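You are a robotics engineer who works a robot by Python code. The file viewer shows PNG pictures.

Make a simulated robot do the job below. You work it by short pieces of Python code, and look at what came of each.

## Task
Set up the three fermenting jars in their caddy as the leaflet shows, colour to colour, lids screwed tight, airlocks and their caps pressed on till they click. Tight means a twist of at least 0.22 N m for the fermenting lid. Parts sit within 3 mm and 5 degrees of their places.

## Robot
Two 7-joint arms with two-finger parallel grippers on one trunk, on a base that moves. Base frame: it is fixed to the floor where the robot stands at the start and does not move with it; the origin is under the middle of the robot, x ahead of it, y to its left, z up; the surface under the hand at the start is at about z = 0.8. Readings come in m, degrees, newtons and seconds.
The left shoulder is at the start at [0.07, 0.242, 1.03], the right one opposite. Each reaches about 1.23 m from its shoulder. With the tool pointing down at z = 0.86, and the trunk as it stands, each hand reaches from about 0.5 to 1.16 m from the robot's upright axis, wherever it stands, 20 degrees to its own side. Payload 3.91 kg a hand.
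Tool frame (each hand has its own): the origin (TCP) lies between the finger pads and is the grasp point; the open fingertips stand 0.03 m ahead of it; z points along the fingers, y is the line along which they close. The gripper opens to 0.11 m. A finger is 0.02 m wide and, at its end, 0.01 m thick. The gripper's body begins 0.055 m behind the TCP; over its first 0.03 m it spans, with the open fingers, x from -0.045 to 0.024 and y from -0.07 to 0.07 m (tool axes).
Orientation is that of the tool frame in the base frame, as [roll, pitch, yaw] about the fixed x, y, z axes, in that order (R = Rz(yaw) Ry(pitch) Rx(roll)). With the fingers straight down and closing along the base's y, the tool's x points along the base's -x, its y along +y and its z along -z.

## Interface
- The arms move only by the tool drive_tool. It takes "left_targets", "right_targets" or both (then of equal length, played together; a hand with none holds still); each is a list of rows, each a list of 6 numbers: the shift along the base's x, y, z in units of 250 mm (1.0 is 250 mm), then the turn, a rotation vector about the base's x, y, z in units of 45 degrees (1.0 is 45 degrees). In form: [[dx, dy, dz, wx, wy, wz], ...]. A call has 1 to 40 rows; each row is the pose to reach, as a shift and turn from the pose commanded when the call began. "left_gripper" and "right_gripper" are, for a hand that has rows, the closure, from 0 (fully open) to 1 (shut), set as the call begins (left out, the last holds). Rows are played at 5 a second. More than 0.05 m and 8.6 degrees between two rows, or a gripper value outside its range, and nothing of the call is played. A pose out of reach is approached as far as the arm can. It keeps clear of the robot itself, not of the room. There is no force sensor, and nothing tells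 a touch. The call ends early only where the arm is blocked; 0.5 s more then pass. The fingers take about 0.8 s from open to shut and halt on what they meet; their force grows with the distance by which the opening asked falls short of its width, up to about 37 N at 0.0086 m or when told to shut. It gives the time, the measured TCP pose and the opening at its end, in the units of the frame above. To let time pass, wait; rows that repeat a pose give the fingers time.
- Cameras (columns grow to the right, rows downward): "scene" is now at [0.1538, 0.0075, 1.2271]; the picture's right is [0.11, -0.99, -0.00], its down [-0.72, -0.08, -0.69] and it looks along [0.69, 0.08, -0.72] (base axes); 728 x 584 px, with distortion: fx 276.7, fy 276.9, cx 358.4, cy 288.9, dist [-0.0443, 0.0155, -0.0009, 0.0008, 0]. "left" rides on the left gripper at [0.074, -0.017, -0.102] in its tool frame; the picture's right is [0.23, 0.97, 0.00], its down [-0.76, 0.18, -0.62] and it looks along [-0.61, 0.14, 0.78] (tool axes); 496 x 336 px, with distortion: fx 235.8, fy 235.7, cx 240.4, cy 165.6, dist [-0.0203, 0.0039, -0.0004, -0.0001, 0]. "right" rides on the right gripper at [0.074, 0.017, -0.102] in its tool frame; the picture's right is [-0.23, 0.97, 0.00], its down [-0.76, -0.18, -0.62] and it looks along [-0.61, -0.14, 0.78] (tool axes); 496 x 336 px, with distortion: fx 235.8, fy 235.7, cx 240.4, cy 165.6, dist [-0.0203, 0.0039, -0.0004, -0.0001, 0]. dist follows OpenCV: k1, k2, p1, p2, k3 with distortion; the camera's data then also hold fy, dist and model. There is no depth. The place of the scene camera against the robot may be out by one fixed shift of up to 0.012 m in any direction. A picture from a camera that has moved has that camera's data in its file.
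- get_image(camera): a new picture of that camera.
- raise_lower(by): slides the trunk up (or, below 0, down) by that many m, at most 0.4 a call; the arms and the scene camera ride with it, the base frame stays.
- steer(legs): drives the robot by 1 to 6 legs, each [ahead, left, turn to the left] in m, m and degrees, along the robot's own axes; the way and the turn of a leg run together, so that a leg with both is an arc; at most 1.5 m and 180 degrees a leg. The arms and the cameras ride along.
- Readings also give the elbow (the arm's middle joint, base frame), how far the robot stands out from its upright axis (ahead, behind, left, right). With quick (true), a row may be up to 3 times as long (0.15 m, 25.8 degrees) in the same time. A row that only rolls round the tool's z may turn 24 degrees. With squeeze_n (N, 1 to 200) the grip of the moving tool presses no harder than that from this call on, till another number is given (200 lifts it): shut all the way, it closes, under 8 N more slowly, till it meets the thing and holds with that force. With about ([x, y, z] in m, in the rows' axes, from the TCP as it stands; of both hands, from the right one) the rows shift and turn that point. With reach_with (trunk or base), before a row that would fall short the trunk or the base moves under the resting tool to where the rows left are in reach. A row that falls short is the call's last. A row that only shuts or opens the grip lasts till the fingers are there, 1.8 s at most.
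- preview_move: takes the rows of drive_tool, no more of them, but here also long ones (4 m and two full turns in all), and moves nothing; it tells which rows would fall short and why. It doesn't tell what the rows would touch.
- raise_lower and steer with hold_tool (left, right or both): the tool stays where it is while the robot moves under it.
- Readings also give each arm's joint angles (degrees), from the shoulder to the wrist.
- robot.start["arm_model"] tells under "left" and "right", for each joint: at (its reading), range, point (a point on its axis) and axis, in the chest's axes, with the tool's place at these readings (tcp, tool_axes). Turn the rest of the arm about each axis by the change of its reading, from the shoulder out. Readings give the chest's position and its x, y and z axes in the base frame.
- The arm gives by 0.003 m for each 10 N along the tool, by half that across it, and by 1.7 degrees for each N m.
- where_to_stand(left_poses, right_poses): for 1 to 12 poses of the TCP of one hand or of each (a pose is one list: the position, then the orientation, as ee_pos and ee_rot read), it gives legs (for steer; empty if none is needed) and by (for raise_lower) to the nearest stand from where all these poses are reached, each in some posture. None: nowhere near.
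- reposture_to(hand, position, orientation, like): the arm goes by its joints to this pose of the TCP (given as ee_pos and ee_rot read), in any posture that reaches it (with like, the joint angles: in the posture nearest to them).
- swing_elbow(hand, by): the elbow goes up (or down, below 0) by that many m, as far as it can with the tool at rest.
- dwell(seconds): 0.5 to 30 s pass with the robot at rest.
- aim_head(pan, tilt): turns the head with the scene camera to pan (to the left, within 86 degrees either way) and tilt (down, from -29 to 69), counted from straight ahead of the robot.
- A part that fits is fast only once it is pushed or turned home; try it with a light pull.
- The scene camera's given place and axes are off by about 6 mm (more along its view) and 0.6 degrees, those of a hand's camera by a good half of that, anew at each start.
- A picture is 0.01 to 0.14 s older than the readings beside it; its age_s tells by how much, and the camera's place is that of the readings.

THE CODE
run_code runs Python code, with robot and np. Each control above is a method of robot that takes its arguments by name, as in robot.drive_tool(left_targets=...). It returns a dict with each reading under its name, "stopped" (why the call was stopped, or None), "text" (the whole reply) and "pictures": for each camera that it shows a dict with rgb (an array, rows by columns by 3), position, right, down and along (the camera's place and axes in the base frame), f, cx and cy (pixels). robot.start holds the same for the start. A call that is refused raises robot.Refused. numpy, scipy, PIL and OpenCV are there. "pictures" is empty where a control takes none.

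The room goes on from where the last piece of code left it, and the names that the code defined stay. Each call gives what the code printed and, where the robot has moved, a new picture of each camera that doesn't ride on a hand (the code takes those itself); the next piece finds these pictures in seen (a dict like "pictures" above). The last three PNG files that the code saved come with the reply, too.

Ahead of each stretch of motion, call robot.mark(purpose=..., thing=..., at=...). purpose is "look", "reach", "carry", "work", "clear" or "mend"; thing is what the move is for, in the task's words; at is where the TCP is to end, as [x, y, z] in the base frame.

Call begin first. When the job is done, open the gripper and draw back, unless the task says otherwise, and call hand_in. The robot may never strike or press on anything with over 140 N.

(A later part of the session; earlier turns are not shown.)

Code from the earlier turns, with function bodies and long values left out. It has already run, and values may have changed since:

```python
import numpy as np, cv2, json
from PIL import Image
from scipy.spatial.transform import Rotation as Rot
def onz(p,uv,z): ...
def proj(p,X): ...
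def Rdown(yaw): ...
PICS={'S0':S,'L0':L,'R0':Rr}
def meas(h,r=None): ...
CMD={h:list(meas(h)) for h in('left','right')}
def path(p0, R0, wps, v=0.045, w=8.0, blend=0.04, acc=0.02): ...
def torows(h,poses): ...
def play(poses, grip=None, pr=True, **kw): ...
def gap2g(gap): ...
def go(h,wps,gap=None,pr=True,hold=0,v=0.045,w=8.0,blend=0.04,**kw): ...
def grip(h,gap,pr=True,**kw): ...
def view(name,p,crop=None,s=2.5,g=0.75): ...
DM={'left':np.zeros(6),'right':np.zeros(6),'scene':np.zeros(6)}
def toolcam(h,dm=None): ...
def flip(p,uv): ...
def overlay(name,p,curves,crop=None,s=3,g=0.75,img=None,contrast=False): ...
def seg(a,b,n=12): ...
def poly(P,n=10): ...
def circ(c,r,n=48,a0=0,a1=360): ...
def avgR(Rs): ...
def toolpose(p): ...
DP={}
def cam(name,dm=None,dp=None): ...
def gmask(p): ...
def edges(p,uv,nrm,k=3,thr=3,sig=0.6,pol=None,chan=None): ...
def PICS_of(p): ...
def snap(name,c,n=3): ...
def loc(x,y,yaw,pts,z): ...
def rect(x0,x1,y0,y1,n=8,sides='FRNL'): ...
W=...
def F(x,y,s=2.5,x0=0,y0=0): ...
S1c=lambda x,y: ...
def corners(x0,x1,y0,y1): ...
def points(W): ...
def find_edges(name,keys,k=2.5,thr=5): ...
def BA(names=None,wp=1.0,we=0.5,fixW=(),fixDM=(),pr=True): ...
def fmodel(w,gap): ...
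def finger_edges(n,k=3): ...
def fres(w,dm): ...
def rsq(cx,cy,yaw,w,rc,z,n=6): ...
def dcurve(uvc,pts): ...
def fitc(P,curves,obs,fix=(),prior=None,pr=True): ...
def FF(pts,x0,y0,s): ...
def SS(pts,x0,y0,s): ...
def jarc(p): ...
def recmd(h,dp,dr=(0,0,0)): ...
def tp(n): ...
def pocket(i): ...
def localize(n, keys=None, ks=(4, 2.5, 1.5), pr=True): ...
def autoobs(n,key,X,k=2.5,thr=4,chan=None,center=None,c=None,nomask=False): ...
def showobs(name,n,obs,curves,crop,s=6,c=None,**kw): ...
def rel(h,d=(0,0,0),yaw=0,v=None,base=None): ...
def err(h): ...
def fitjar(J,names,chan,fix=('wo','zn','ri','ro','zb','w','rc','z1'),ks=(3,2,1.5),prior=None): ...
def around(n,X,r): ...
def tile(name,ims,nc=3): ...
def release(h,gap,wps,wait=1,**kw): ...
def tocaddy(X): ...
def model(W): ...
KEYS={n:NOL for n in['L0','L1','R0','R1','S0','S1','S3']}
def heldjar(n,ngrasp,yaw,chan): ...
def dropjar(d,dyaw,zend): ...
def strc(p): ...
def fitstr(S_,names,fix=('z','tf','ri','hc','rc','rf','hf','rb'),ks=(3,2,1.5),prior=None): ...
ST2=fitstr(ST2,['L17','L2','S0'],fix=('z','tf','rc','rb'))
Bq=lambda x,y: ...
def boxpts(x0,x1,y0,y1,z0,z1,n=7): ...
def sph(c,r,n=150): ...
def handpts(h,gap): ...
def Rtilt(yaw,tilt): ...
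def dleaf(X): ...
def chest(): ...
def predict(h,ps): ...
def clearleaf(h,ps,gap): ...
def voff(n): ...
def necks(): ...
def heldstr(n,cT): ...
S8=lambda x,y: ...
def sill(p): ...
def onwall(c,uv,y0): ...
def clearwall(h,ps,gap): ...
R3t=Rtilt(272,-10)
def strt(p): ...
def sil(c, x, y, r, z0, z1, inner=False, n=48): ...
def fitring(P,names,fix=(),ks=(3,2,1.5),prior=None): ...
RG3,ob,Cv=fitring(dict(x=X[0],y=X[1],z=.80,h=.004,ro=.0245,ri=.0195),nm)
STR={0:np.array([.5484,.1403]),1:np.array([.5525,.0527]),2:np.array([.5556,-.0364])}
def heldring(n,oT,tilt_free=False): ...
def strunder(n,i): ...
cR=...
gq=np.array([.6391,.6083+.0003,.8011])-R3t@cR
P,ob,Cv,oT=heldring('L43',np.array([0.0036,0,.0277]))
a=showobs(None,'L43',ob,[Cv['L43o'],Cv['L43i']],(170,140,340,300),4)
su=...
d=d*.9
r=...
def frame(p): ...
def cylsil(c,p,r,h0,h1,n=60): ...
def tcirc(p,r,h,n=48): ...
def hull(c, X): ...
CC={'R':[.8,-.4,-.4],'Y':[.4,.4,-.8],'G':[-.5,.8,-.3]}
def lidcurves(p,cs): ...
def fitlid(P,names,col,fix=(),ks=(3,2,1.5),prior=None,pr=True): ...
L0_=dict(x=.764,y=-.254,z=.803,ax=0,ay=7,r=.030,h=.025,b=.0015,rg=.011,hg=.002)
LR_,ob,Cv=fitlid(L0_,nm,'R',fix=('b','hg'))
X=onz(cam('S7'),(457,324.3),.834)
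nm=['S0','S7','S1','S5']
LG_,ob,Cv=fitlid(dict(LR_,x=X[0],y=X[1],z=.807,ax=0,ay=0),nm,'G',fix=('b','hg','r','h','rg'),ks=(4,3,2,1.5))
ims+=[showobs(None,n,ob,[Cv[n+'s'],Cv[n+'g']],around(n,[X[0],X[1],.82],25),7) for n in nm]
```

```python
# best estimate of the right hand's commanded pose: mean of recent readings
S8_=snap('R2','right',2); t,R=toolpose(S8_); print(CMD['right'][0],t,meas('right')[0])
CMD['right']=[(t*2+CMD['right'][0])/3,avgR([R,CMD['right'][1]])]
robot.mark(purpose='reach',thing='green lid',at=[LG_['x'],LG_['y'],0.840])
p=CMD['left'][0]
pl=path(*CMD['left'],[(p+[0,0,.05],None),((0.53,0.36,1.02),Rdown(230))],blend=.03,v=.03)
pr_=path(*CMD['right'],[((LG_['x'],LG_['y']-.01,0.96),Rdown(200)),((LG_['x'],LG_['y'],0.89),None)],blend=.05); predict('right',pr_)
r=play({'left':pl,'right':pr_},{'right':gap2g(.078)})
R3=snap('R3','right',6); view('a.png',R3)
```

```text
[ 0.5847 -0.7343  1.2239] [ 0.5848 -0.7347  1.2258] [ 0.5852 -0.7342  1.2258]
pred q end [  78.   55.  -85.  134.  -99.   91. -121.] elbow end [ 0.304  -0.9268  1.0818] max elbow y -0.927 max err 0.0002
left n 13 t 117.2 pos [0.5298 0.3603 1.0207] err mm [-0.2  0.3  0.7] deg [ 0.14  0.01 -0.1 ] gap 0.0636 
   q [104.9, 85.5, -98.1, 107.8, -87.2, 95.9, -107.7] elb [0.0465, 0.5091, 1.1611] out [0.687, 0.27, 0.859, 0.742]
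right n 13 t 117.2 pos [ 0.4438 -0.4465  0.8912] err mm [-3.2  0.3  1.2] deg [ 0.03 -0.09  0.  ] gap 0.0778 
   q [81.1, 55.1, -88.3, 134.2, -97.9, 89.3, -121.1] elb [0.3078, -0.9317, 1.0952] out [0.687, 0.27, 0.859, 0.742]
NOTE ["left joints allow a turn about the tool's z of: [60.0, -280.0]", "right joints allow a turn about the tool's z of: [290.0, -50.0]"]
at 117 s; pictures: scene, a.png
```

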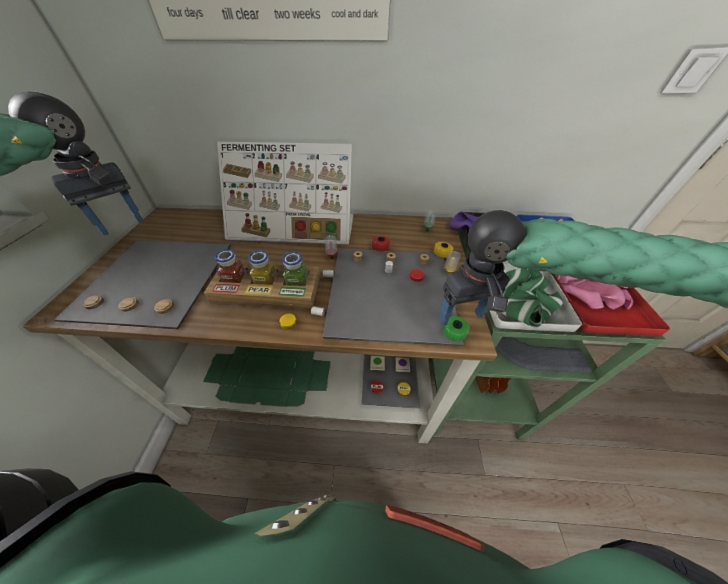

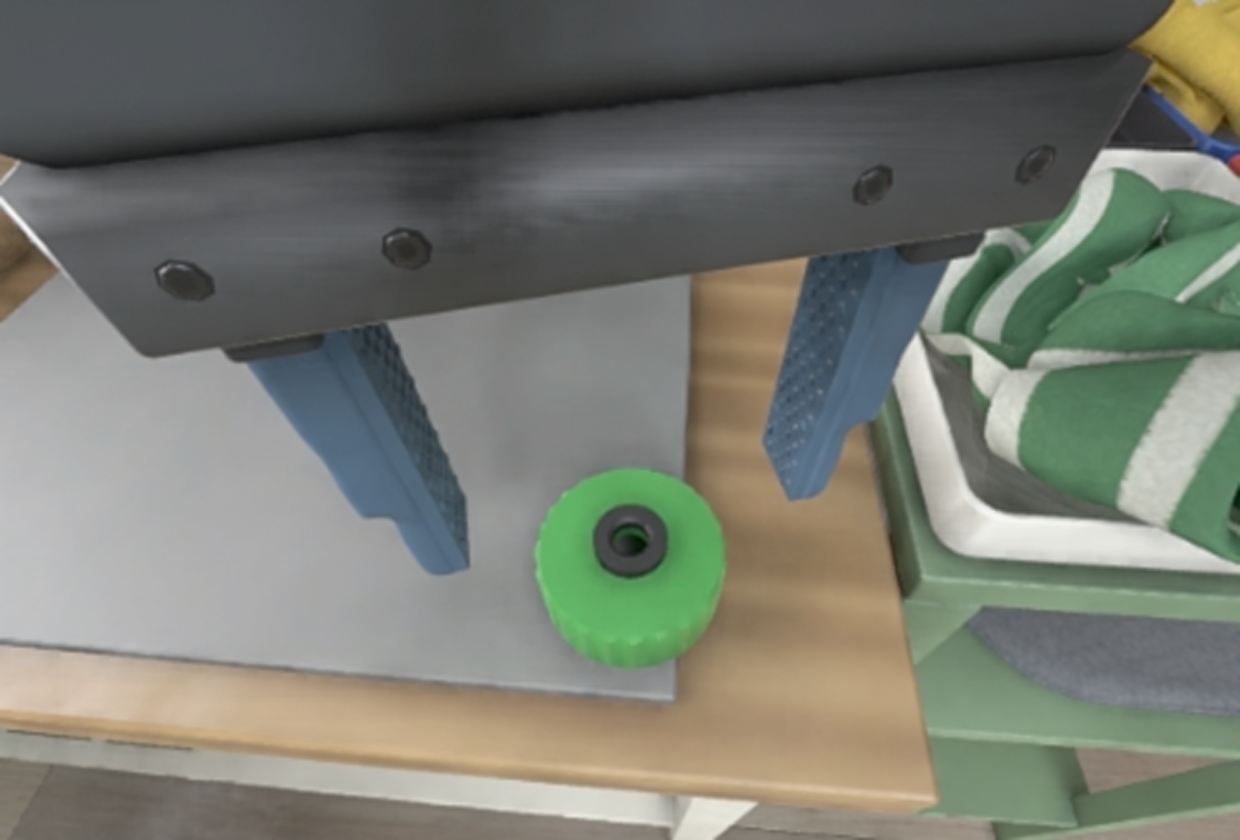

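```python
KEYS['R3']=['nN','nR','nL']; localize('R3',KEYS['R3']); finger_edges('R3',3)
USE=['L0','L1','L2','L3','L6','L7','L8','L9','L11','L12','L13','L15','L16','L17','L20','L25','L30','L35','L40','L44','R0','R1','R3','S0','S1','S3']
def runBA(pr=True,it=1):
    for i in range(it):
        for n in USE: find_edges(n,KEYS[n],k=1.5)
        s=BA(names=USE,pr=False)
    sd=np.sqrt(np.diag(np.linalg.inv(s.jac.T@s.jac))); j=len(W)
    if pr:
        print({k:round(float(W[k]),4) for k in('cx','cy','cz','cyaw','mz','fw','fe','fz')})
        for i,c in enumerate(DM): print(c,np.round(DM[c][:3]*1e3,2),np.round(np.degrees(DM[c][3:]),2),'sd',np.round(sd[j+6*i:j+6*i+3]*1e3,2),np.round(np.degrees(sd[j+6*i+3:j+6*i+6]),2))
runBA(it=2); print(DP['R3'][:3]*1e3,tp('R3'),voff('R3'))
LG_,ob,Cv=fitlid(LG_,['R3','S0','S7'],'G',fix=('b','ax','ay','hg'),prior={'z':(W['mz'],.0003)})
LGa,ob,Cv=fitlid(LG_,['R3'],'G',fix=('b','ax','ay','hg','r','h','rg','z'))
showobs('a.png','R3',ob,[Cv['R3s'],Cv['R3g']],(200,175,305,280),9)
```

```text
R3 edges 21 rms 0.23 dp [0.21 0.73 0.04] [ 0.01 -0.    0.05] tool (array([ 0.4444, -0.4465,  0.8912]), array([ 179.9444,    0.0474, -159.9575]))
{'cx': 0.5527, 'cy': 0.0518, 'cz': 0.8394, 'cyaw': 2.3657, 'mz': 0.8075, 'fw': 0.0093, 'fe': 0.0007, 'fz': 0.0296}
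left [-3.77 -0.71  6.54] [-0.23 -0.16 -0.26] sd [0.24 0.12 0.49] [0.03 0.04 0.04]
right [ 3.46 -3.22  3.59] [-0.49 -0.27 -0.06] sd [0.34 0.27 0.54] [0.08 0.11 0.09]
scene [  1.7    5.92 -16.33] [0.23 0.39 0.12] sd [0.77 0.92 0.73] [0.09 0.08 0.07]
[0.1481 0.4617 0.0278] (array([ 0.4443, -0.4467,  0.8912]), array([ 179.941 ,    0.0487, -159.9806])) [ 0.0027 -0.0001 -0.0012]
x=0.4463(0.0001) y=-0.4469(0.0000) z=0.8076(0.0001) r=0.0275(0.0000) h=0.0268(0.0002) rg=0.0113(0.0001) rms 0.38
x=0.4462(0.0001) y=-0.4469(0.0000) rms 0.42
at 117 s; pictures: a.png
```

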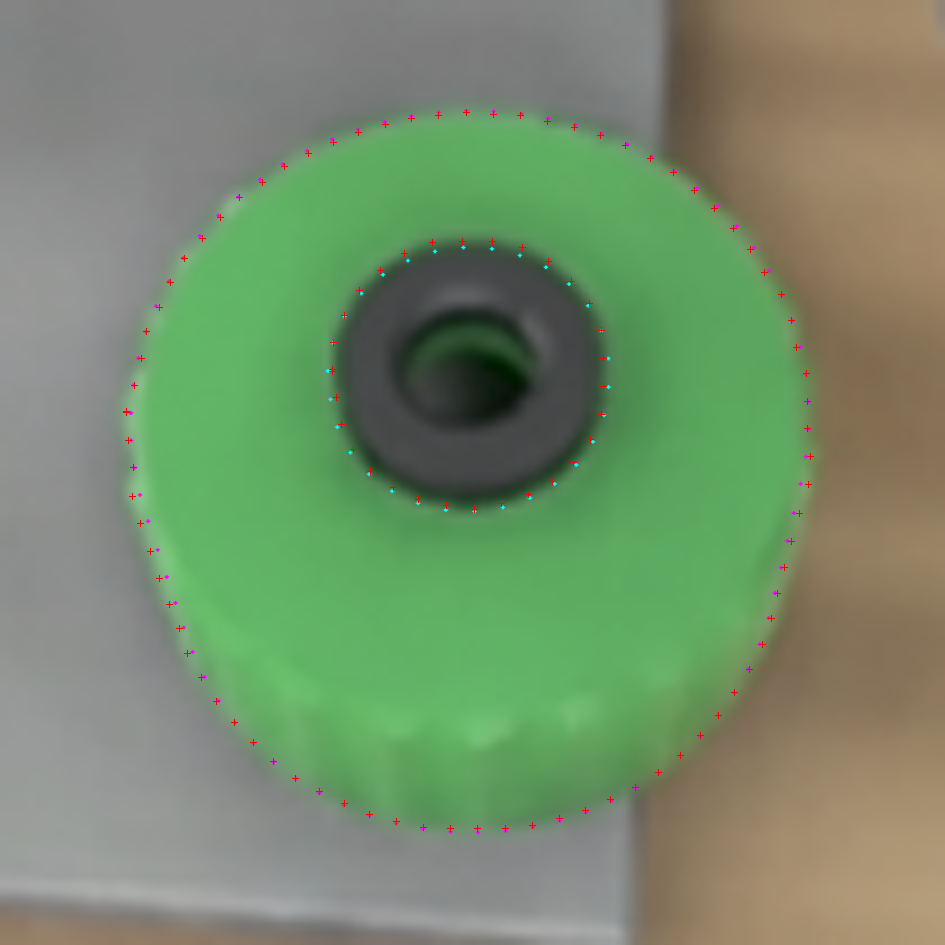

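```python
recmd('right',(-2.7,.1,1.2))
r=go('right',[((.4462,-.4469,0.87),None),((.4462,-.4469,0.8405),None,.02)],gap=.072)
R4=snap('R4','right',3)
r=grip('right',0)
R5=snap('R5','right',4); localize('R5',['nN','nR','nL'])
def heldlid(n,col,oT,axT=None,sz=.0005,tilt=None,ks=(4,2.5,1.5)):
    t,R=cam(n)['tool']; o=t+R@oT; a=R@(np.array([0,0,-1.]) if axT is None else axT)
    ax,ay=np.degrees(-a[1]),np.degrees(a[0]); pri={'z':(o[2],sz)}
    if tilt: pri.update(ax=(ax,tilt),ay=(ay,tilt))
    P,ob,Cv=fitlid(dict(LG_,x=o[0],y=o[1],z=o[2],ax=ax,ay=ay),[n],col,fix=('b','hg','r','h','rg'),prior=pri,ks=ks)
    Rl,ol=frame(P); return P,ob,Cv,R.T@(ol-t),R.T@Rl[:,2]
P,ob,Cv,oT,aT=heldlid('R5','G',np.array([0,0,.033]),tilt=.5); print(oT,aT,tp('R5'))
a=showobs(None,'R5',ob,[Cv['R5s'],Cv['R5g']],(160,110,340,280),4)
if .05<r['right_finger_gap']<.058:
    Rq=Rdown(250); h=np.r_[STR[2],0.9075+.007]-Rq@oT
    robot.mark(purpose='carry',thing='green lid',at=list(h-[0,0,.026]))
    p=CMD['right'][0]
    ps=path(*CMD['right'],[(p+[0,0,.06],None),((0.51,-0.25,0.97),Rdown(222)),(h+[0,0,.02],Rq),(h,None)],blend=.03); predict('right',ps)
    r=play({'right':ps})
    R6=snap('R6','right',6); KEYS['R6']=['cN','cF','cR']+[a_+b+c for a_ in'li' for b in '12' for c in 'FRNL']; localize('R6',KEYS['R6'])
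    P,ob,Cv,oT2,aT2=heldlid('R6','G',oT,aT,tilt=.5); print(oT2,aT2,STR[2],voff('R6'))
    showobs('b.png','R6',ob,[Cv['R6s'],Cv['R6g']]+[model(W)[k] for k in KEYS['R6']],(60,90,440,336),3.3)
Image.fromarray(a).save('a.png')
```

```text
right n 4 t 118.5 pos [ 0.4476 -0.4472  0.8414] err mm [ 1.4 -0.3  0.9] deg [ 0.03 -0.09  0.  ] gap 0.0721 
   q [77.9, 54.7, -91.4, 132.7, -103.1, 86.3, -121.6] elb [0.3008, -0.9268, 1.0769] out [0.687, 0.27, 0.859, 0.74]
NOTE ["right joints allow a turn about the tool's z of: [300.0, -50.0]"]
right n 1 t 119.5 pos [ 0.4476 -0.4473  0.8413] err mm [ 1.4 -0.4  0.8] deg [-0.2   0.25 -0.1 ] gap 0.055 
   q [77.9, 54.6, -91.4, 132.6, -103.0, 86.5, -121.7] elb [0.3065, -0.9298, 1.0741] out [0.687, 0.27, 0.859, 0.739]
NOTE ["right joints allow a turn about the tool's z of: [300.0, -50.0]"]
R5 edges 13 rms 0.26 dp [-0.94  0.77 -0.32] [-0.    0.01  0.05] tool (array([ 0.4467, -0.4472,  0.8408]), array([-179.924 ,   -0.3086, -160.0465]))
x=0.4464(0.0001) y=-0.4474(0.0001) z=0.8071(0.0001) ax=-0.3695(0.1911) ay=0.7944(0.2170) rms 0.51
[0.0001 0.     0.0337] [-0.0098  0.     -1.    ] (array([ 0.4467, -0.4472,  0.8408]), array([-179.924 ,   -0.3086, -160.0465]))
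pred q end [  87.    7.  -87.   97.  -92.   92. -160.] elbow end [ 0.5084 -0.5317  1.1266] max elbow y -0.531 max err 0.0001
right n 14 t 122.8 pos [ 0.555  -0.0359  0.949 ] err mm [-0.3 -0.2  0.8] deg [-0.07 -0.19  0.2 ] gap 0.055 
   q [87.2, 7.1, -87.2, 97.7, -93.1, 92.6, -159.9] elb [0.5105, -0.5425, 1.1237] out [0.718, 0.27, 0.863, 0.331]
NOTE ["right joints allow a turn about the tool's z of: [330.0, -10.0]"]
R6 edges 73 rms 0.18 dp [ 0.37 -0.57 -0.19] [-0.01 -0.01  0.02] tool (array([ 0.5548, -0.0364,  0.9489]), array([-179.7694,   -0.0516, -109.8232]))
x=0.5550(0.0001) y=-0.0365(0.0001) z=0.9150(0.0001) ax=-0.7903(0.1892) ay=0.0246(0.1966) rms 0.52
[-0.     -0.      0.0339] [-0.0122  0.0002 -0.9999] [ 0.5552 -0.0358] [ 0.0004  0.0007 -0.0006]
at 123 s; pictures: scene, b.png, a.png
```

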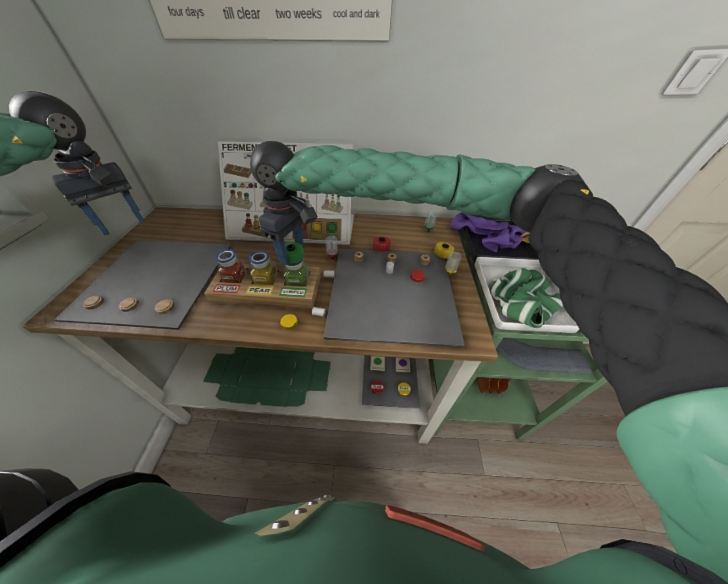

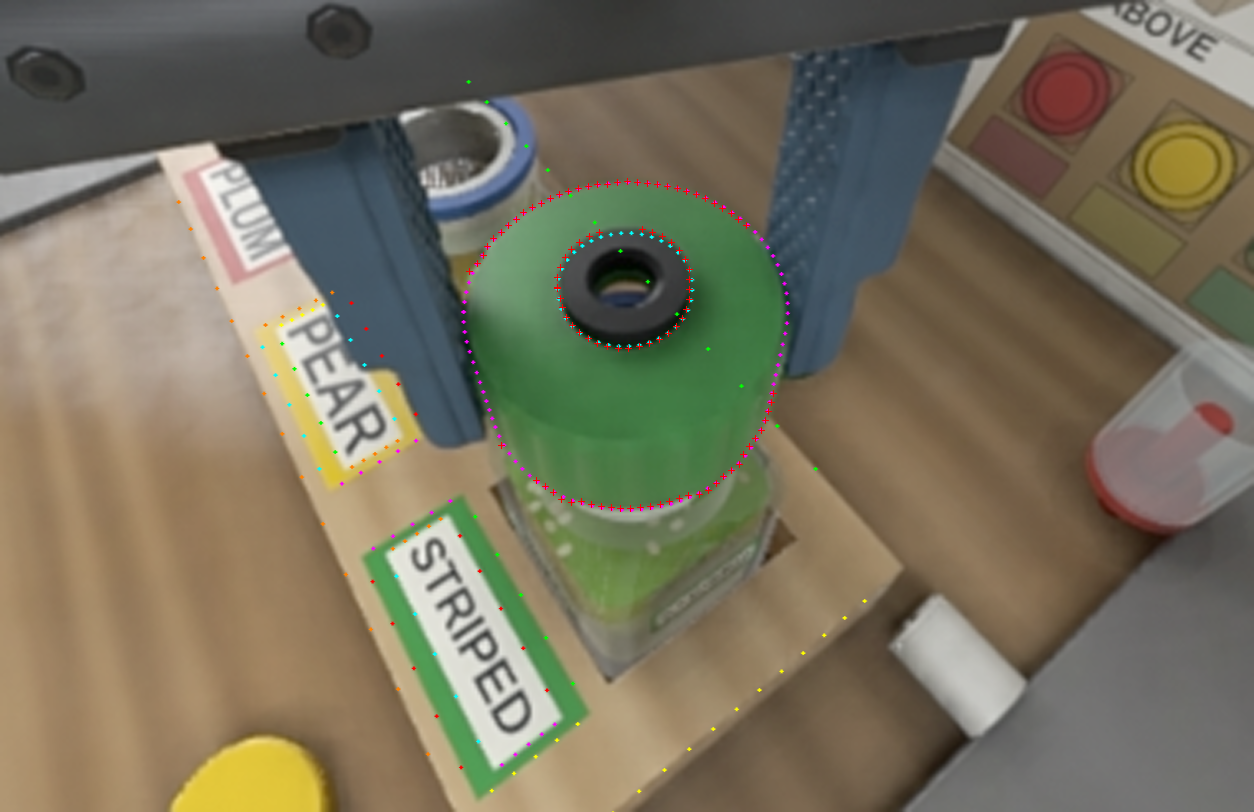

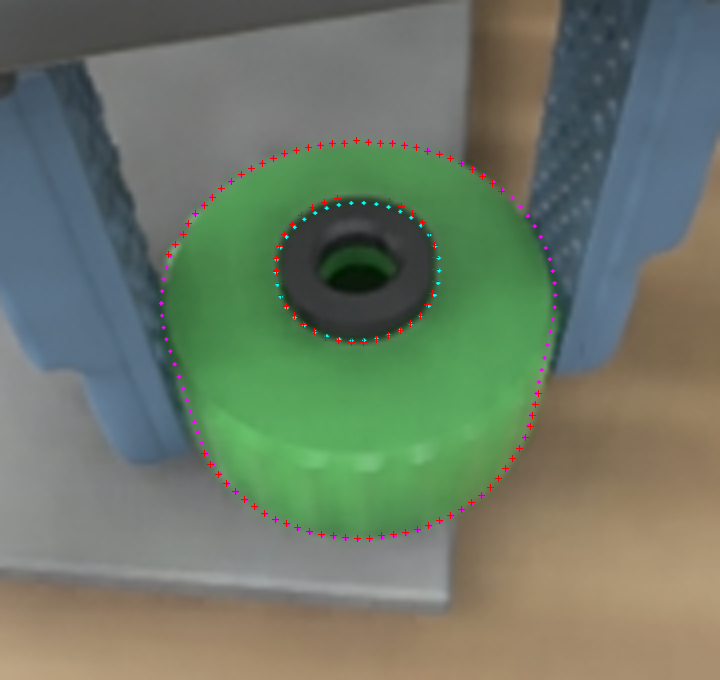

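```python
r=go('right',[rel('right',(.0002,.0007,-.003),0,.008),rel('right',(.0002,.0007,-.013),0,.008)])
if err('right')[2]<2.5:
    r=go('right',[rel('right',(0,0,-.014),0,.007)])
R7=snap('R7','right',4); localize('R7',KEYS['R6'])
P,ob,Cv,oT2,aT2=heldlid('R7','G',oT,aT,tilt=.5); print(oT2,aT2,voff('R7'))
showobs('b.png','R7',ob,[Cv['R7s'],Cv['R7g']]+[model(W)[k] for k in KEYS['R6']],(60,90,440,336),3.3)
```

```text
right n 2 t 123.5 pos [ 0.5556 -0.0348  0.9352] err mm [ 0.1  0.2 -0. ] deg [-0.22 -0.03  0.1 ] gap 0.055 
   q [86.5, 7.1, -87.9, 97.5, -93.9, 91.9, -160.0] elb [0.509, -0.5403, 1.118] out [0.718, 0.27, 0.863, 0.33]
NOTE ["right joints allow a turn about the tool's z of: [340.0, -10.0]"]
right n 3 t 124.4 pos [ 0.5547 -0.0359  0.926 ] err mm [-0.8 -0.9  4.8] deg [-0.19  0.07  0.1 ] gap 0.055 
   q [86.0, 7.0, -88.3, 97.2, -94.3, 91.6, -160.2] elb [0.5085, -0.5389, 1.1076] out [0.718, 0.27, 0.862, 0.331]
NOTE ["right joints allow a turn about the tool's z of: [340.0, -10.0]"]
R7 edges 73 rms 0.19 dp [0.75 0.18 1.31] [ 0.03 -0.01 -0.  ] tool (array([ 0.5554, -0.0358,  0.9274]), array([-179.9298,   -0.1591, -109.8866]))
x=0.5553(0.0001) y=-0.0360(0.0001) z=0.8937(0.0002) ax=-0.8339(0.2035) ay=0.3731(0.2251) rms 0.55
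[0.0002 0.0001 0.0337] [-0.0131 -0.0024 -0.9999] [ 0.      0.0008 -0.0062]
at 124 s; pictures: scene, b.png
```

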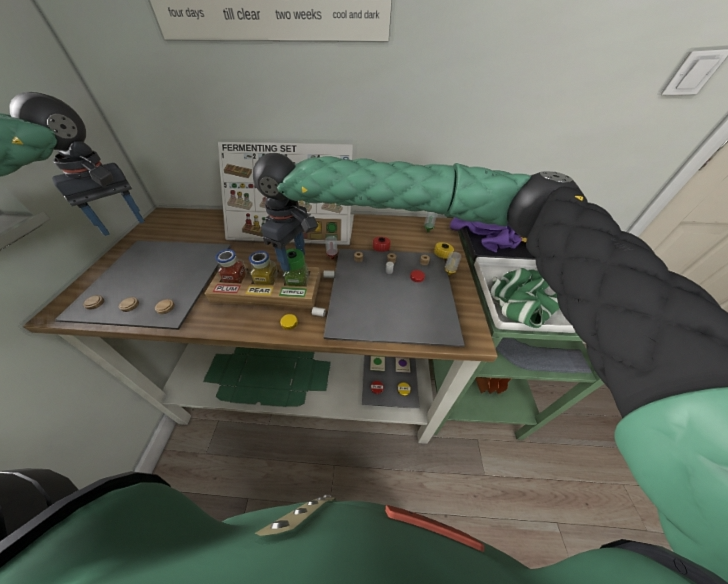

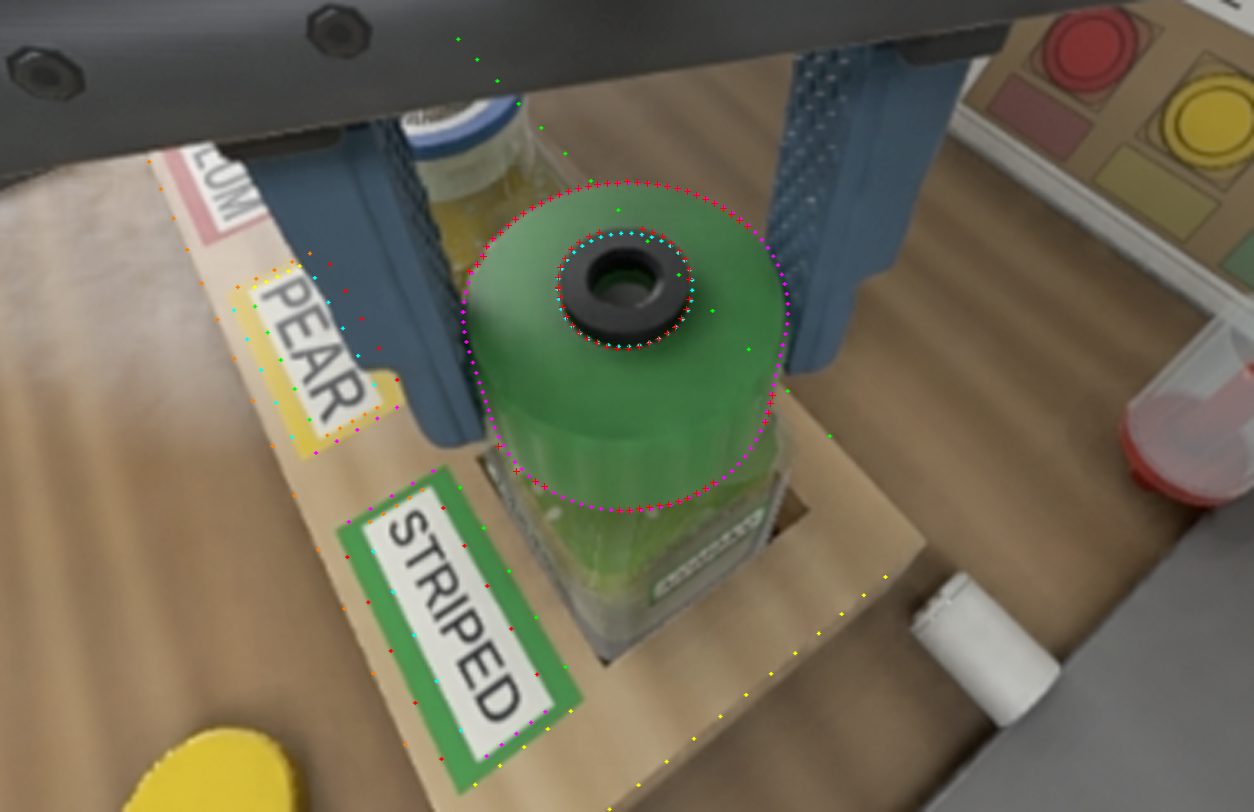

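```python
def turn(deg,dz=0,step=8.0,h='right',pr=True,**kw):
    n=int(np.ceil(abs(deg)/step)); ps=[rel(h,(0,0,dz*k/n),-deg*k/n) for k in range(1,n+1)]
    return play({h:ps},None,pr,**kw)
CADK=['cN','cF','cR','cL']+[a_+b+c for a_ in'li' for b in '012' for c in 'FRNL']
TURN=[]
def lidstate(n,col,tot,keys=CADK,show=None):
    KEYS[n]=keys; localize(n,keys,ks=(3,2,1.5)); p=PICS[n]; t,R=cam(n)['tool']; c=p['cmd']['right']
    dv=np.degrees(Rot.from_matrix(R@c[1].T).as_rotvec()); dr=np.degrees(Rot.from_matrix(toolpose(p)[1]@c[1].T).as_rotvec())
    P,ob,Cv,o2,a2=heldlid(n,col,oT,aT,tilt=.5,ks=(2,1.5))
    print('turned',tot,'lid z',round(P['z'],4),'tool-cmd mm',np.round((t-c[0])*1e3,1),'yaw lag vis',np.round(dv[2],2),'read',np.round(dr[2],2),'oT',o2,'q7',p['rd']['right_joint angles'][6])
    TURN.append((col,tot,P['z'],dv[2],dr[2]))
    if show: showobs(show,n,[],[model(W)[k] for k in keys],(60,90,440,336),3.3)
robot.mark(purpose='work',thing='green lid',at=[STR[2][0],STR[2][1],0.92])
r=turn(120,dz=0.001)
R8=snap('R8','right',4); lidstate('R8','G',120,show='a.png')
```

```text
right n 15 t 127.7 pos [ 0.5564 -0.0349  0.9252] err mm [0.9 0.1 3. ] deg [0.37 0.18 0.2 ] gap 0.055 
   q [83.3, 7.0, -85.5, 97.3, -96.5, 93.9, -40.7] elb [0.5074, -0.5396, 1.0902] out [0.719, 0.27, 0.863, 0.33]
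NOTE ["right joints allow a turn about the tool's z of: [220.0, -130.0]"]
R8 edges 52 rms 0.22 dp [-0.44  0.57  0.79] [0.   0.03 0.03] tool (array([ 0.5555, -0.0349,  0.9262]), array([179.9239,  -0.3776, 130.2931]))
x=0.5552(0.0001) y=-0.0346(0.0001) z=0.8923(0.0001) ax=0.8894(0.1758) ay=0.7541(0.1802) rms 0.48
turned 120 lid z 0.8923 tool-cmd mm [0.  0.1 3.9] yaw lag vis 0.29 read 0.26 oT [ 0.0002 -0.0001  0.0339] q7 -40.7
at 128 s; pictures: scene, a.png
```

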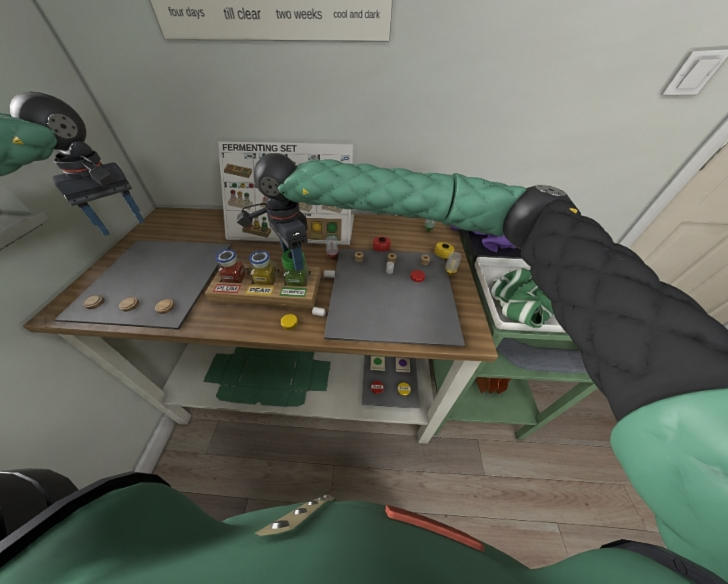

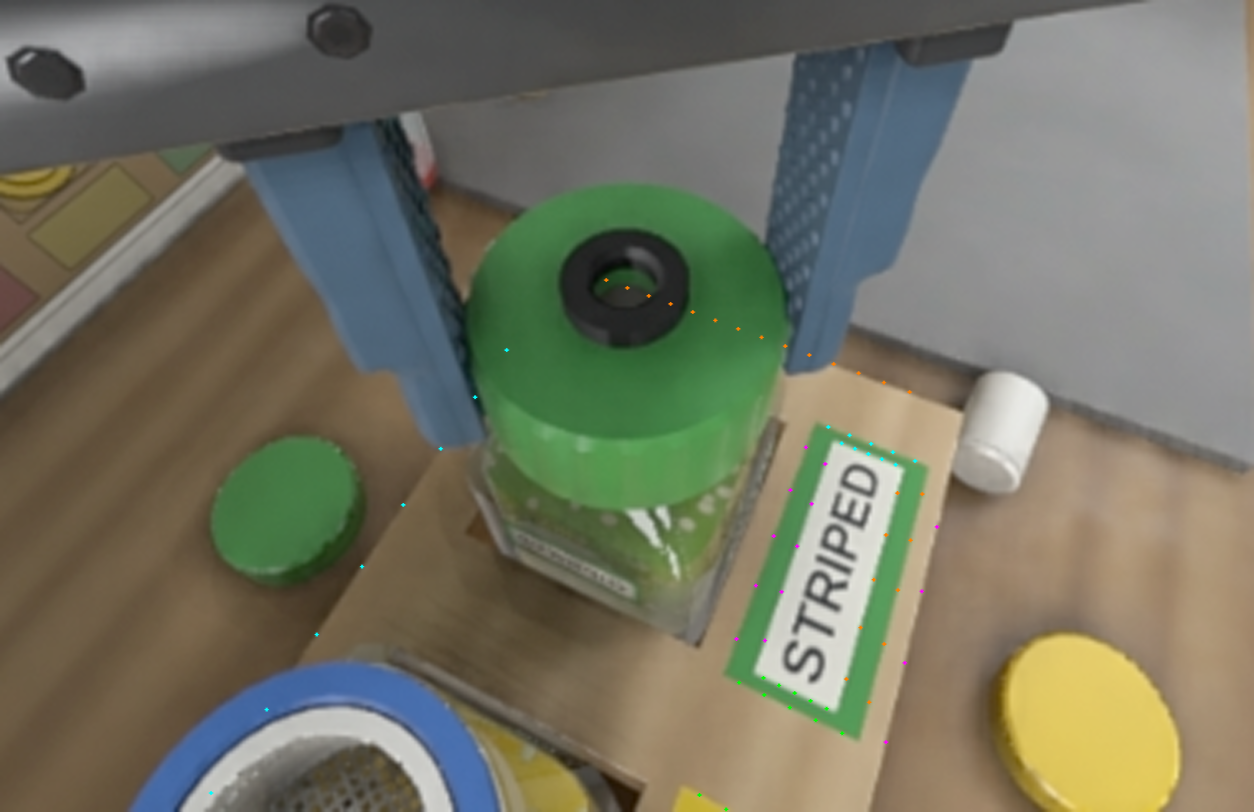

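```python
r=turn(130,dz=-0.001)
R9=snap('R9','right',4); lidstate('R9','G',250,show='a.png')
```

```text
right n 17 t 131.4 pos [ 0.5554 -0.0353  0.9258] err mm [-0.1 -0.3  4.6] deg [-0.1 -0.2  0.1] gap 0.055 
   q [78.3, 6.3, -80.3, 97.2, -101.3, 99.4, 88.7] elb [0.501, -0.5355, 1.0462] out [0.756, 0.27, 0.863, 0.329]
NOTE ["right joints allow a turn about the tool's z of: [90.0, -260.0]"]
R9 edges 57 rms 0.41 dp [ 0.51  0.84 -0.34] [-0.01 -0.   -0.01] tool (array([ 0.5564, -0.0359,  0.9249]), array([179.8684,  -0.2371,   0.0894]))
x=0.5566(0.0001) y=-0.0359(0.0001) z=0.8908(0.0001) ax=-0.0760(0.1789) ay=-1.0018(0.1787) rms 0.48
turned 250 lid z 0.8908 tool-cmd mm [ 0.9 -0.9  3.7] yaw lag vis 0.09 read 0.1 oT [ 0.0001 -0.0001  0.0341] q7 88.7
at 131 s; pictures: scene, a.png
```

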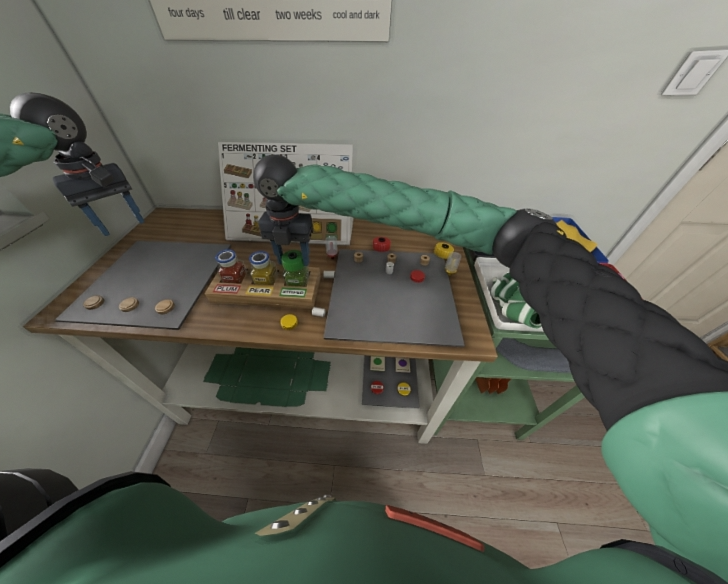

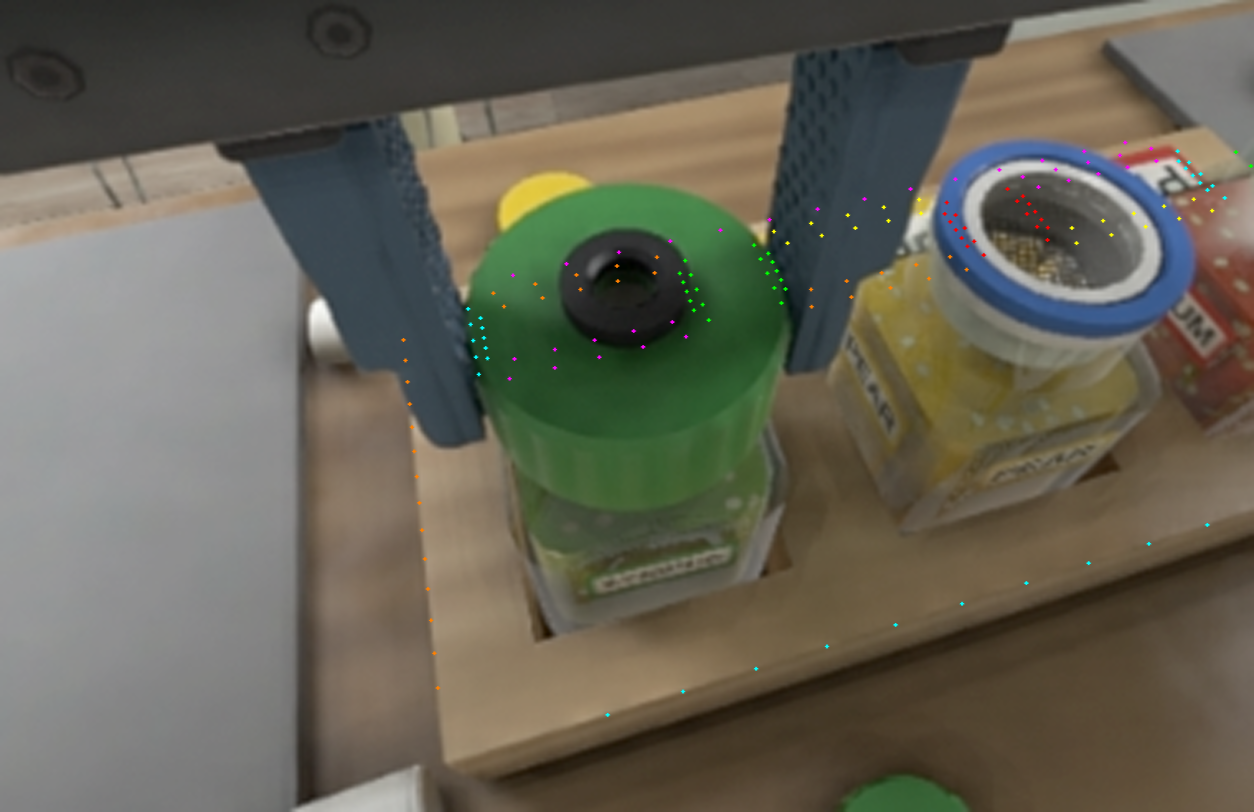

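```python
r=turn(75,dz=+0.0005,squeeze_n=14)
BK=['cF','cR','cL','nL','p2F','p1F','p0F']
R10=snap('R10','right',4); lidstate('R10','G',325,keys=['cF','cR','nL','nN','cN'],show='a.png')
KEYS['R9']=['cF','cR','nL','nN']; KEYS['R8']=['cN','cF','cR','nL']+[a_+'2'+c for a_ in'li' for c in 'FRNL']; KEYS['R6']+=['nL']
localize('R9',KEYS['R9'])
```

```text
right n 10 t 133.7 pos [ 0.5555 -0.0356  0.9236] err mm [ 0.  -0.6  1.9] deg [-0.07 -0.12  0.1 ] gap 0.0552 
   q [77.2, 6.2, -78.9, 97.4, -102.1, 100.7, 163.6] elb [0.5, -0.5341, 1.0323] out [0.717, 0.27, 0.863, 0.329]
NOTE ["right joints allow a turn about the tool's z of: [10.0, -330.0]"]
R10 edges 20 rms 0.27 dp [-0.29  0.74  0.25] [0.02 0.   0.03] tool (array([ 0.5555, -0.036 ,  0.924 ]), array([-179.9195,   -0.1222,  -74.8922]))
x=0.5557(0.0001) y=-0.0362(0.0001) z=0.8902(0.0002) ax=-0.8030(0.2234) ay=-0.4744(0.2202) rms 0.55
turned 325 lid z 0.8902 tool-cmd mm [ 0.  -1.   2.2] yaw lag vis 0.11 read 0.08 oT [ 0.0001 -0.0001  0.0337] q7 163.6
R9 edges 36 rms 0.29 dp [0.57 1.06 0.06] [ 0.03  0.05 -0.06] tool (array([ 0.5565, -0.0357,  0.9253]), array([179.9052,  -0.1885,   0.038 ]))
at 134 s; pictures: scene, a.png
```

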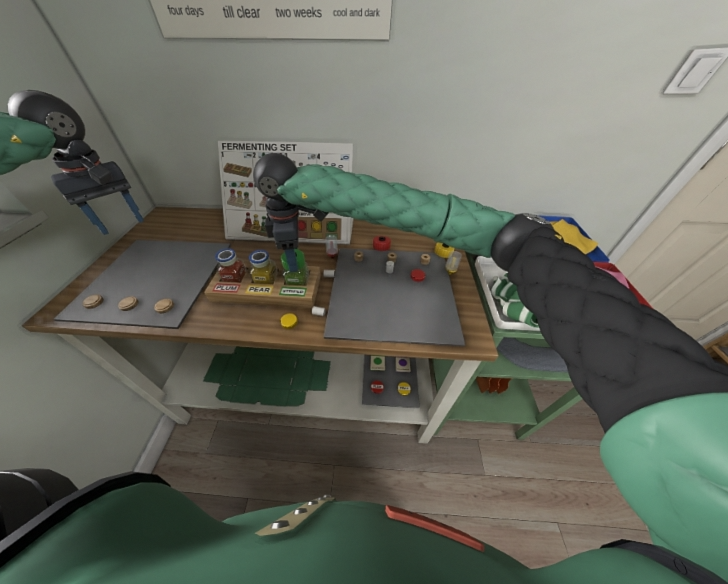

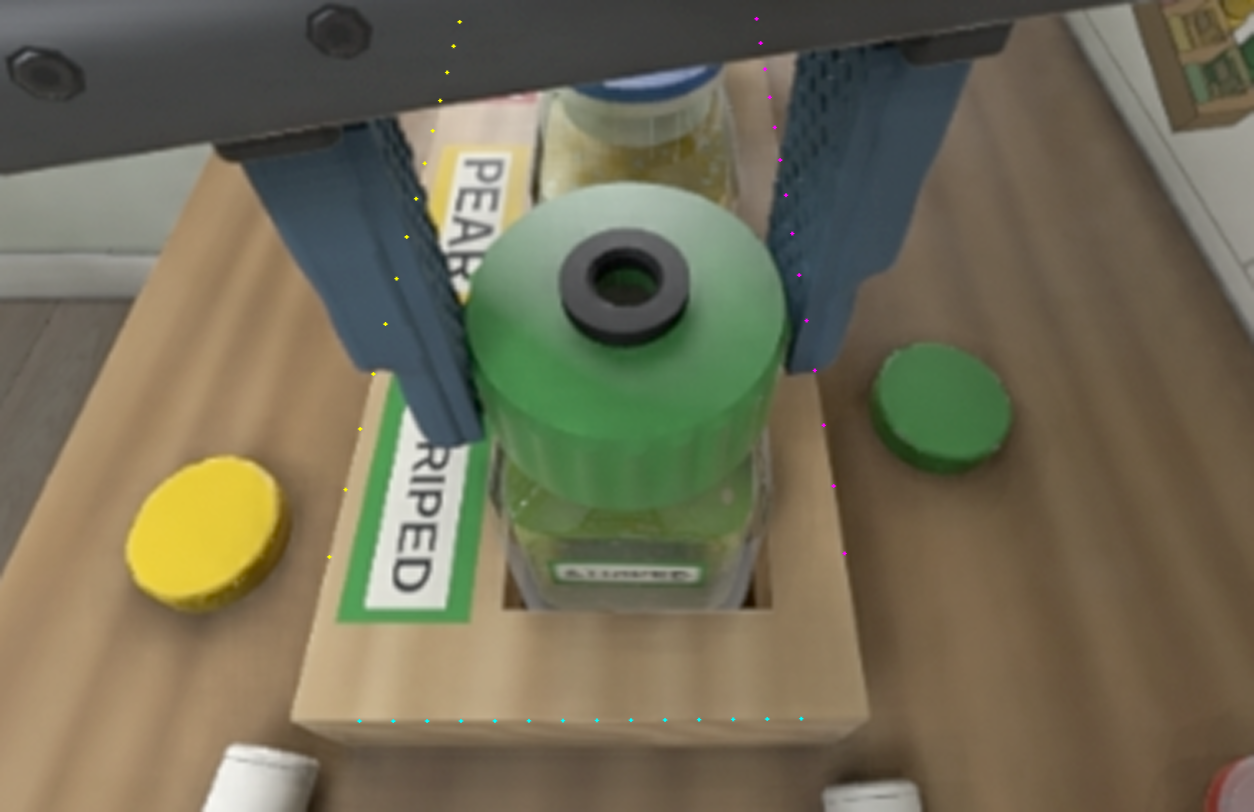

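```python
def rewind(deg,gap=.067,dz=0):
    # open, then pure roll back
    r=play({'right':[rel('right',(0,0,dz))]},{'right':gap2g(gap)},False,squeeze_n=200)
    n=int(np.ceil(deg/22.)); ps=[rel('right',(0,0,0),deg*k/n) for k in range(1,n+1)]
    return play({'right':ps})
r=rewind(320,dz=.0015)
r=grip('right',0,squeeze_n=14)
R11=snap('R11','right',3); lidstate('R11','G',325,keys=KEYS['R6'])
r=turn(100,dz=-.0018)
R12=snap('R12','right',4); lidstate('R12','G',425,keys=KEYS['R8'],show='a.png')
```

```text
NOTE ["right joints allow a turn about the tool's z of: [10.0, -330.0]"]
right n 15 t 137.8 pos [ 0.5561 -0.0353  0.924 ] err mm [ 0.6 -0.3  0.8] deg [-0.01  0.22  0.3 ] gap 0.0677 
   q [87.4, 7.1, -89.9, 97.2, -92.8, 89.8, -155.3] elb [0.5089, -0.5406, 1.1245] out [0.719, 0.27, 0.863, 0.33]
NOTE ["right joints allow a turn about the tool's z of: [330.0, -10.0]"]
right n 1 t 139.5 pos [ 0.5558 -0.035   0.9236] err mm [ 0.3 -0.   0.4] deg [-0.08 -0.18 -0.1 ] gap 0.0562 
   q [87.5, 7.1, -90.0, 97.4, -93.2, 89.7, -154.6] elb [0.5114, -0.5418, 1.1228] out [0.718, 0.27, 0.863, 0.33]
NOTE ["right joints allow a turn about the tool's z of: [330.0, -10.0]"]
R11 edges 86 rms 0.22 dp [-0.77  0.71 -0.02] [ 0.01  0.01 -0.  ] tool (array([ 0.5557, -0.0348,  0.9233]), array([-179.915 ,   -0.0882, -115.1416]))
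x=0.5551(0.0001) y=-0.0365(0.0002) z=0.8902(0.0002) ax=-0.9672(0.2684) ay=0.3125(0.2358) rms 0.58
turned 325 lid z 0.8902 tool-cmd mm [0.3 0.2 0.1] yaw lag vis -0.14 read -0.14 oT [ 0.0017 -0.0001  0.0331] q7 -154.6
right n 13 t 143.1 pos [ 0.5564 -0.0354  0.9221] err mm [ 0.9 -0.4  0.7] deg [-0.03 -0.22 -0.3 ] gap 0.0562 
   q [85.1, 7.1, -87.9, 97.4, -95.2, 91.7, -54.8] elb [0.5092, -0.5418, 1.1081] out [0.719, 0.27, 0.863, 0.33]
NOTE ["right joints allow a turn about the tool's z of: [230.0, -110.0]"]
R12 edges 65 rms 0.23 dp [-0.51  0.17  0.56] [-0.07  0.01  0.01] tool (array([ 0.5559, -0.0353,  0.9225]), array([179.9747,   0.1242, 144.7244]))
x=0.5544(0.0001) y=-0.0343(0.0001) z=0.8896(0.0002) ax=0.7782(0.3028) ay=0.5695(0.2442) rms 0.55
turned 425 lid z 0.8896 tool-cmd mm [ 0.4 -0.3  1.1] yaw lag vis -0.28 read -0.28 oT [0.0018 0.     0.0329] q7 -54.8
at 143 s; pictures: scene, a.png
```

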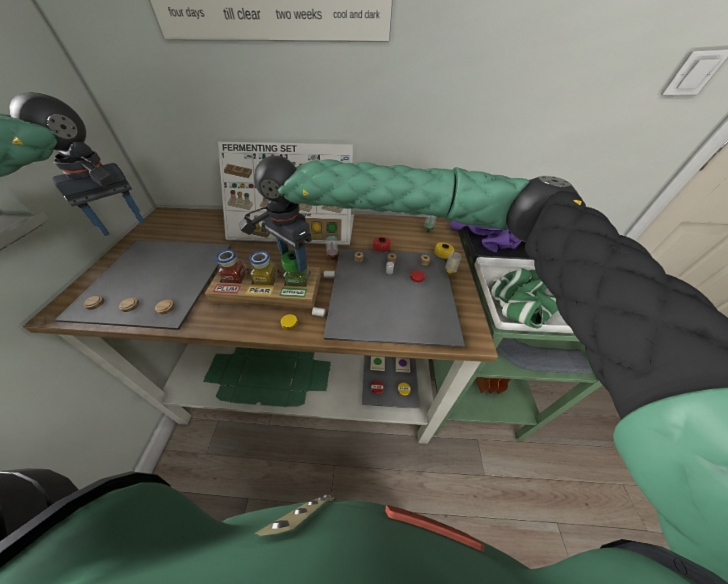

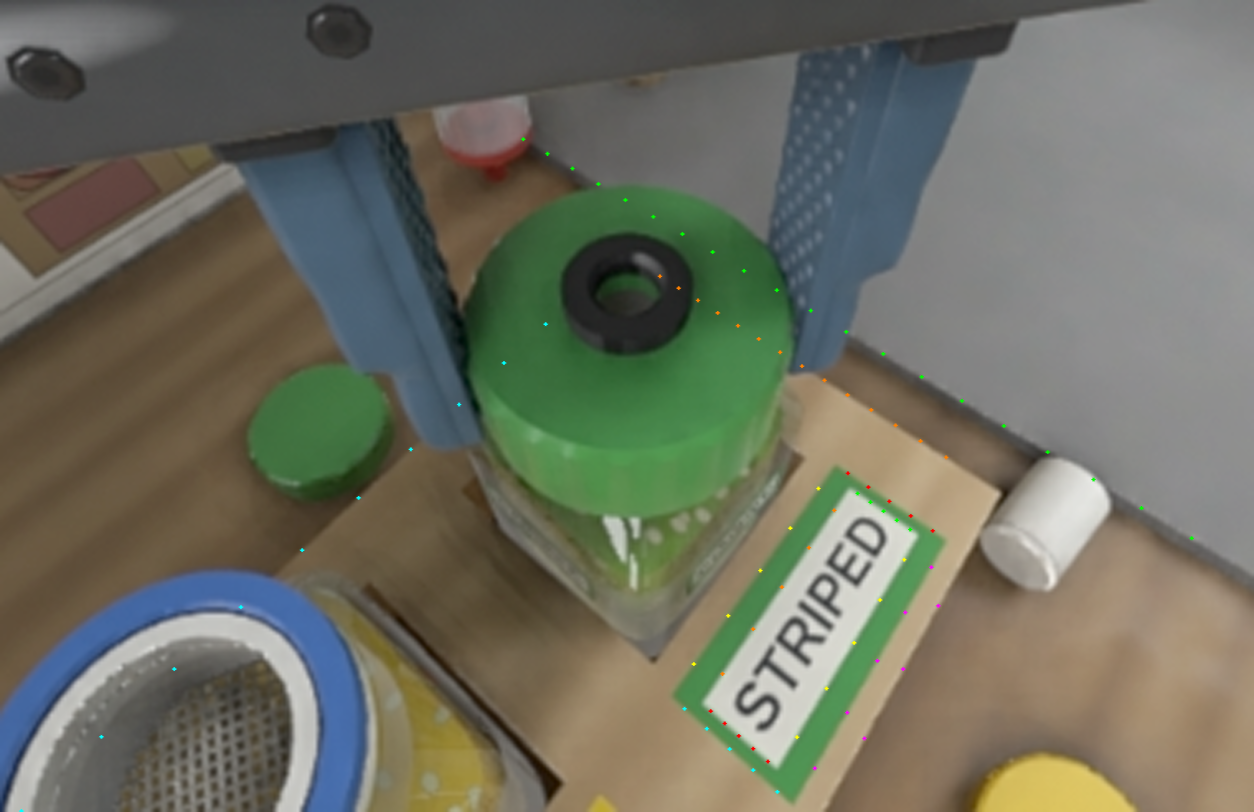

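```python
def turn2(deg,ecc,ctr=None,dz=0,step=8.0,pr=True,**kw):
    p0,R0=CMD['right']; e=np.array([ecc[0],ecc[1],0]); c0=p0+R0@e; c1=c0.copy()
    if ctr is not None: c1[:2]=ctr
    n=int(np.ceil(abs(deg)/step)); ps=[]
    for k in range(1,n+1):
        R=Rot.from_euler('z',-deg*k/n,degrees=True).as_matrix()@R0; c=c0+(c1-c0)*min(1,k/4)
        ps.append((c-R@e+[0,0,dz*k/n],R))
    return play({'right':ps},None,pr,**kw)
oT=np.array([.0018,0,.033])
r=turn2(100,oT,ctr=(.5553,-.0355),dz=-.0011)
R13=snap('R13','right',4); lidstate('R13','G',525,keys=['cF','cR','cN','nL','nN','l2R','i2R','l2F','i2F'],show='a.png')
```

```text
right n 13 t 146.3 pos [ 0.5549 -0.0377  0.9217] err mm [ 0.9 -0.9  1.4] deg [-0.28 -0.28 -0.1 ] gap 0.0562 
   q [82.5, 7.1, -85.3, 97.6, -97.6, 94.6, 45.0] elb [0.508, -0.5394, 1.0819] out [0.744, 0.27, 0.863, 0.331]
NOTE ["right joints allow a turn about the tool's z of: [130.0, -210.0]"]
R13 edges 28 rms 0.39 dp [-0.32 -0.56  0.49] [-0.   -0.03 -0.05] tool (array([ 0.555 , -0.0374,  0.9214]), array([179.6943,  -0.0308,  44.759 ]))
x=0.5565(0.0001) y=-0.0360(0.0001) z=0.8883(0.0001) ax=0.5313(0.1965) ay=-0.9280(0.1899) rms 0.49
turned 525 lid z 0.8883 tool-cmd mm [ 0.9 -0.6  1.1] yaw lag vis -0.24 read -0.19 oT [ 0.002  -0.      0.0331] q7 45.0
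at 146 s; pictures: scene, a.png
```

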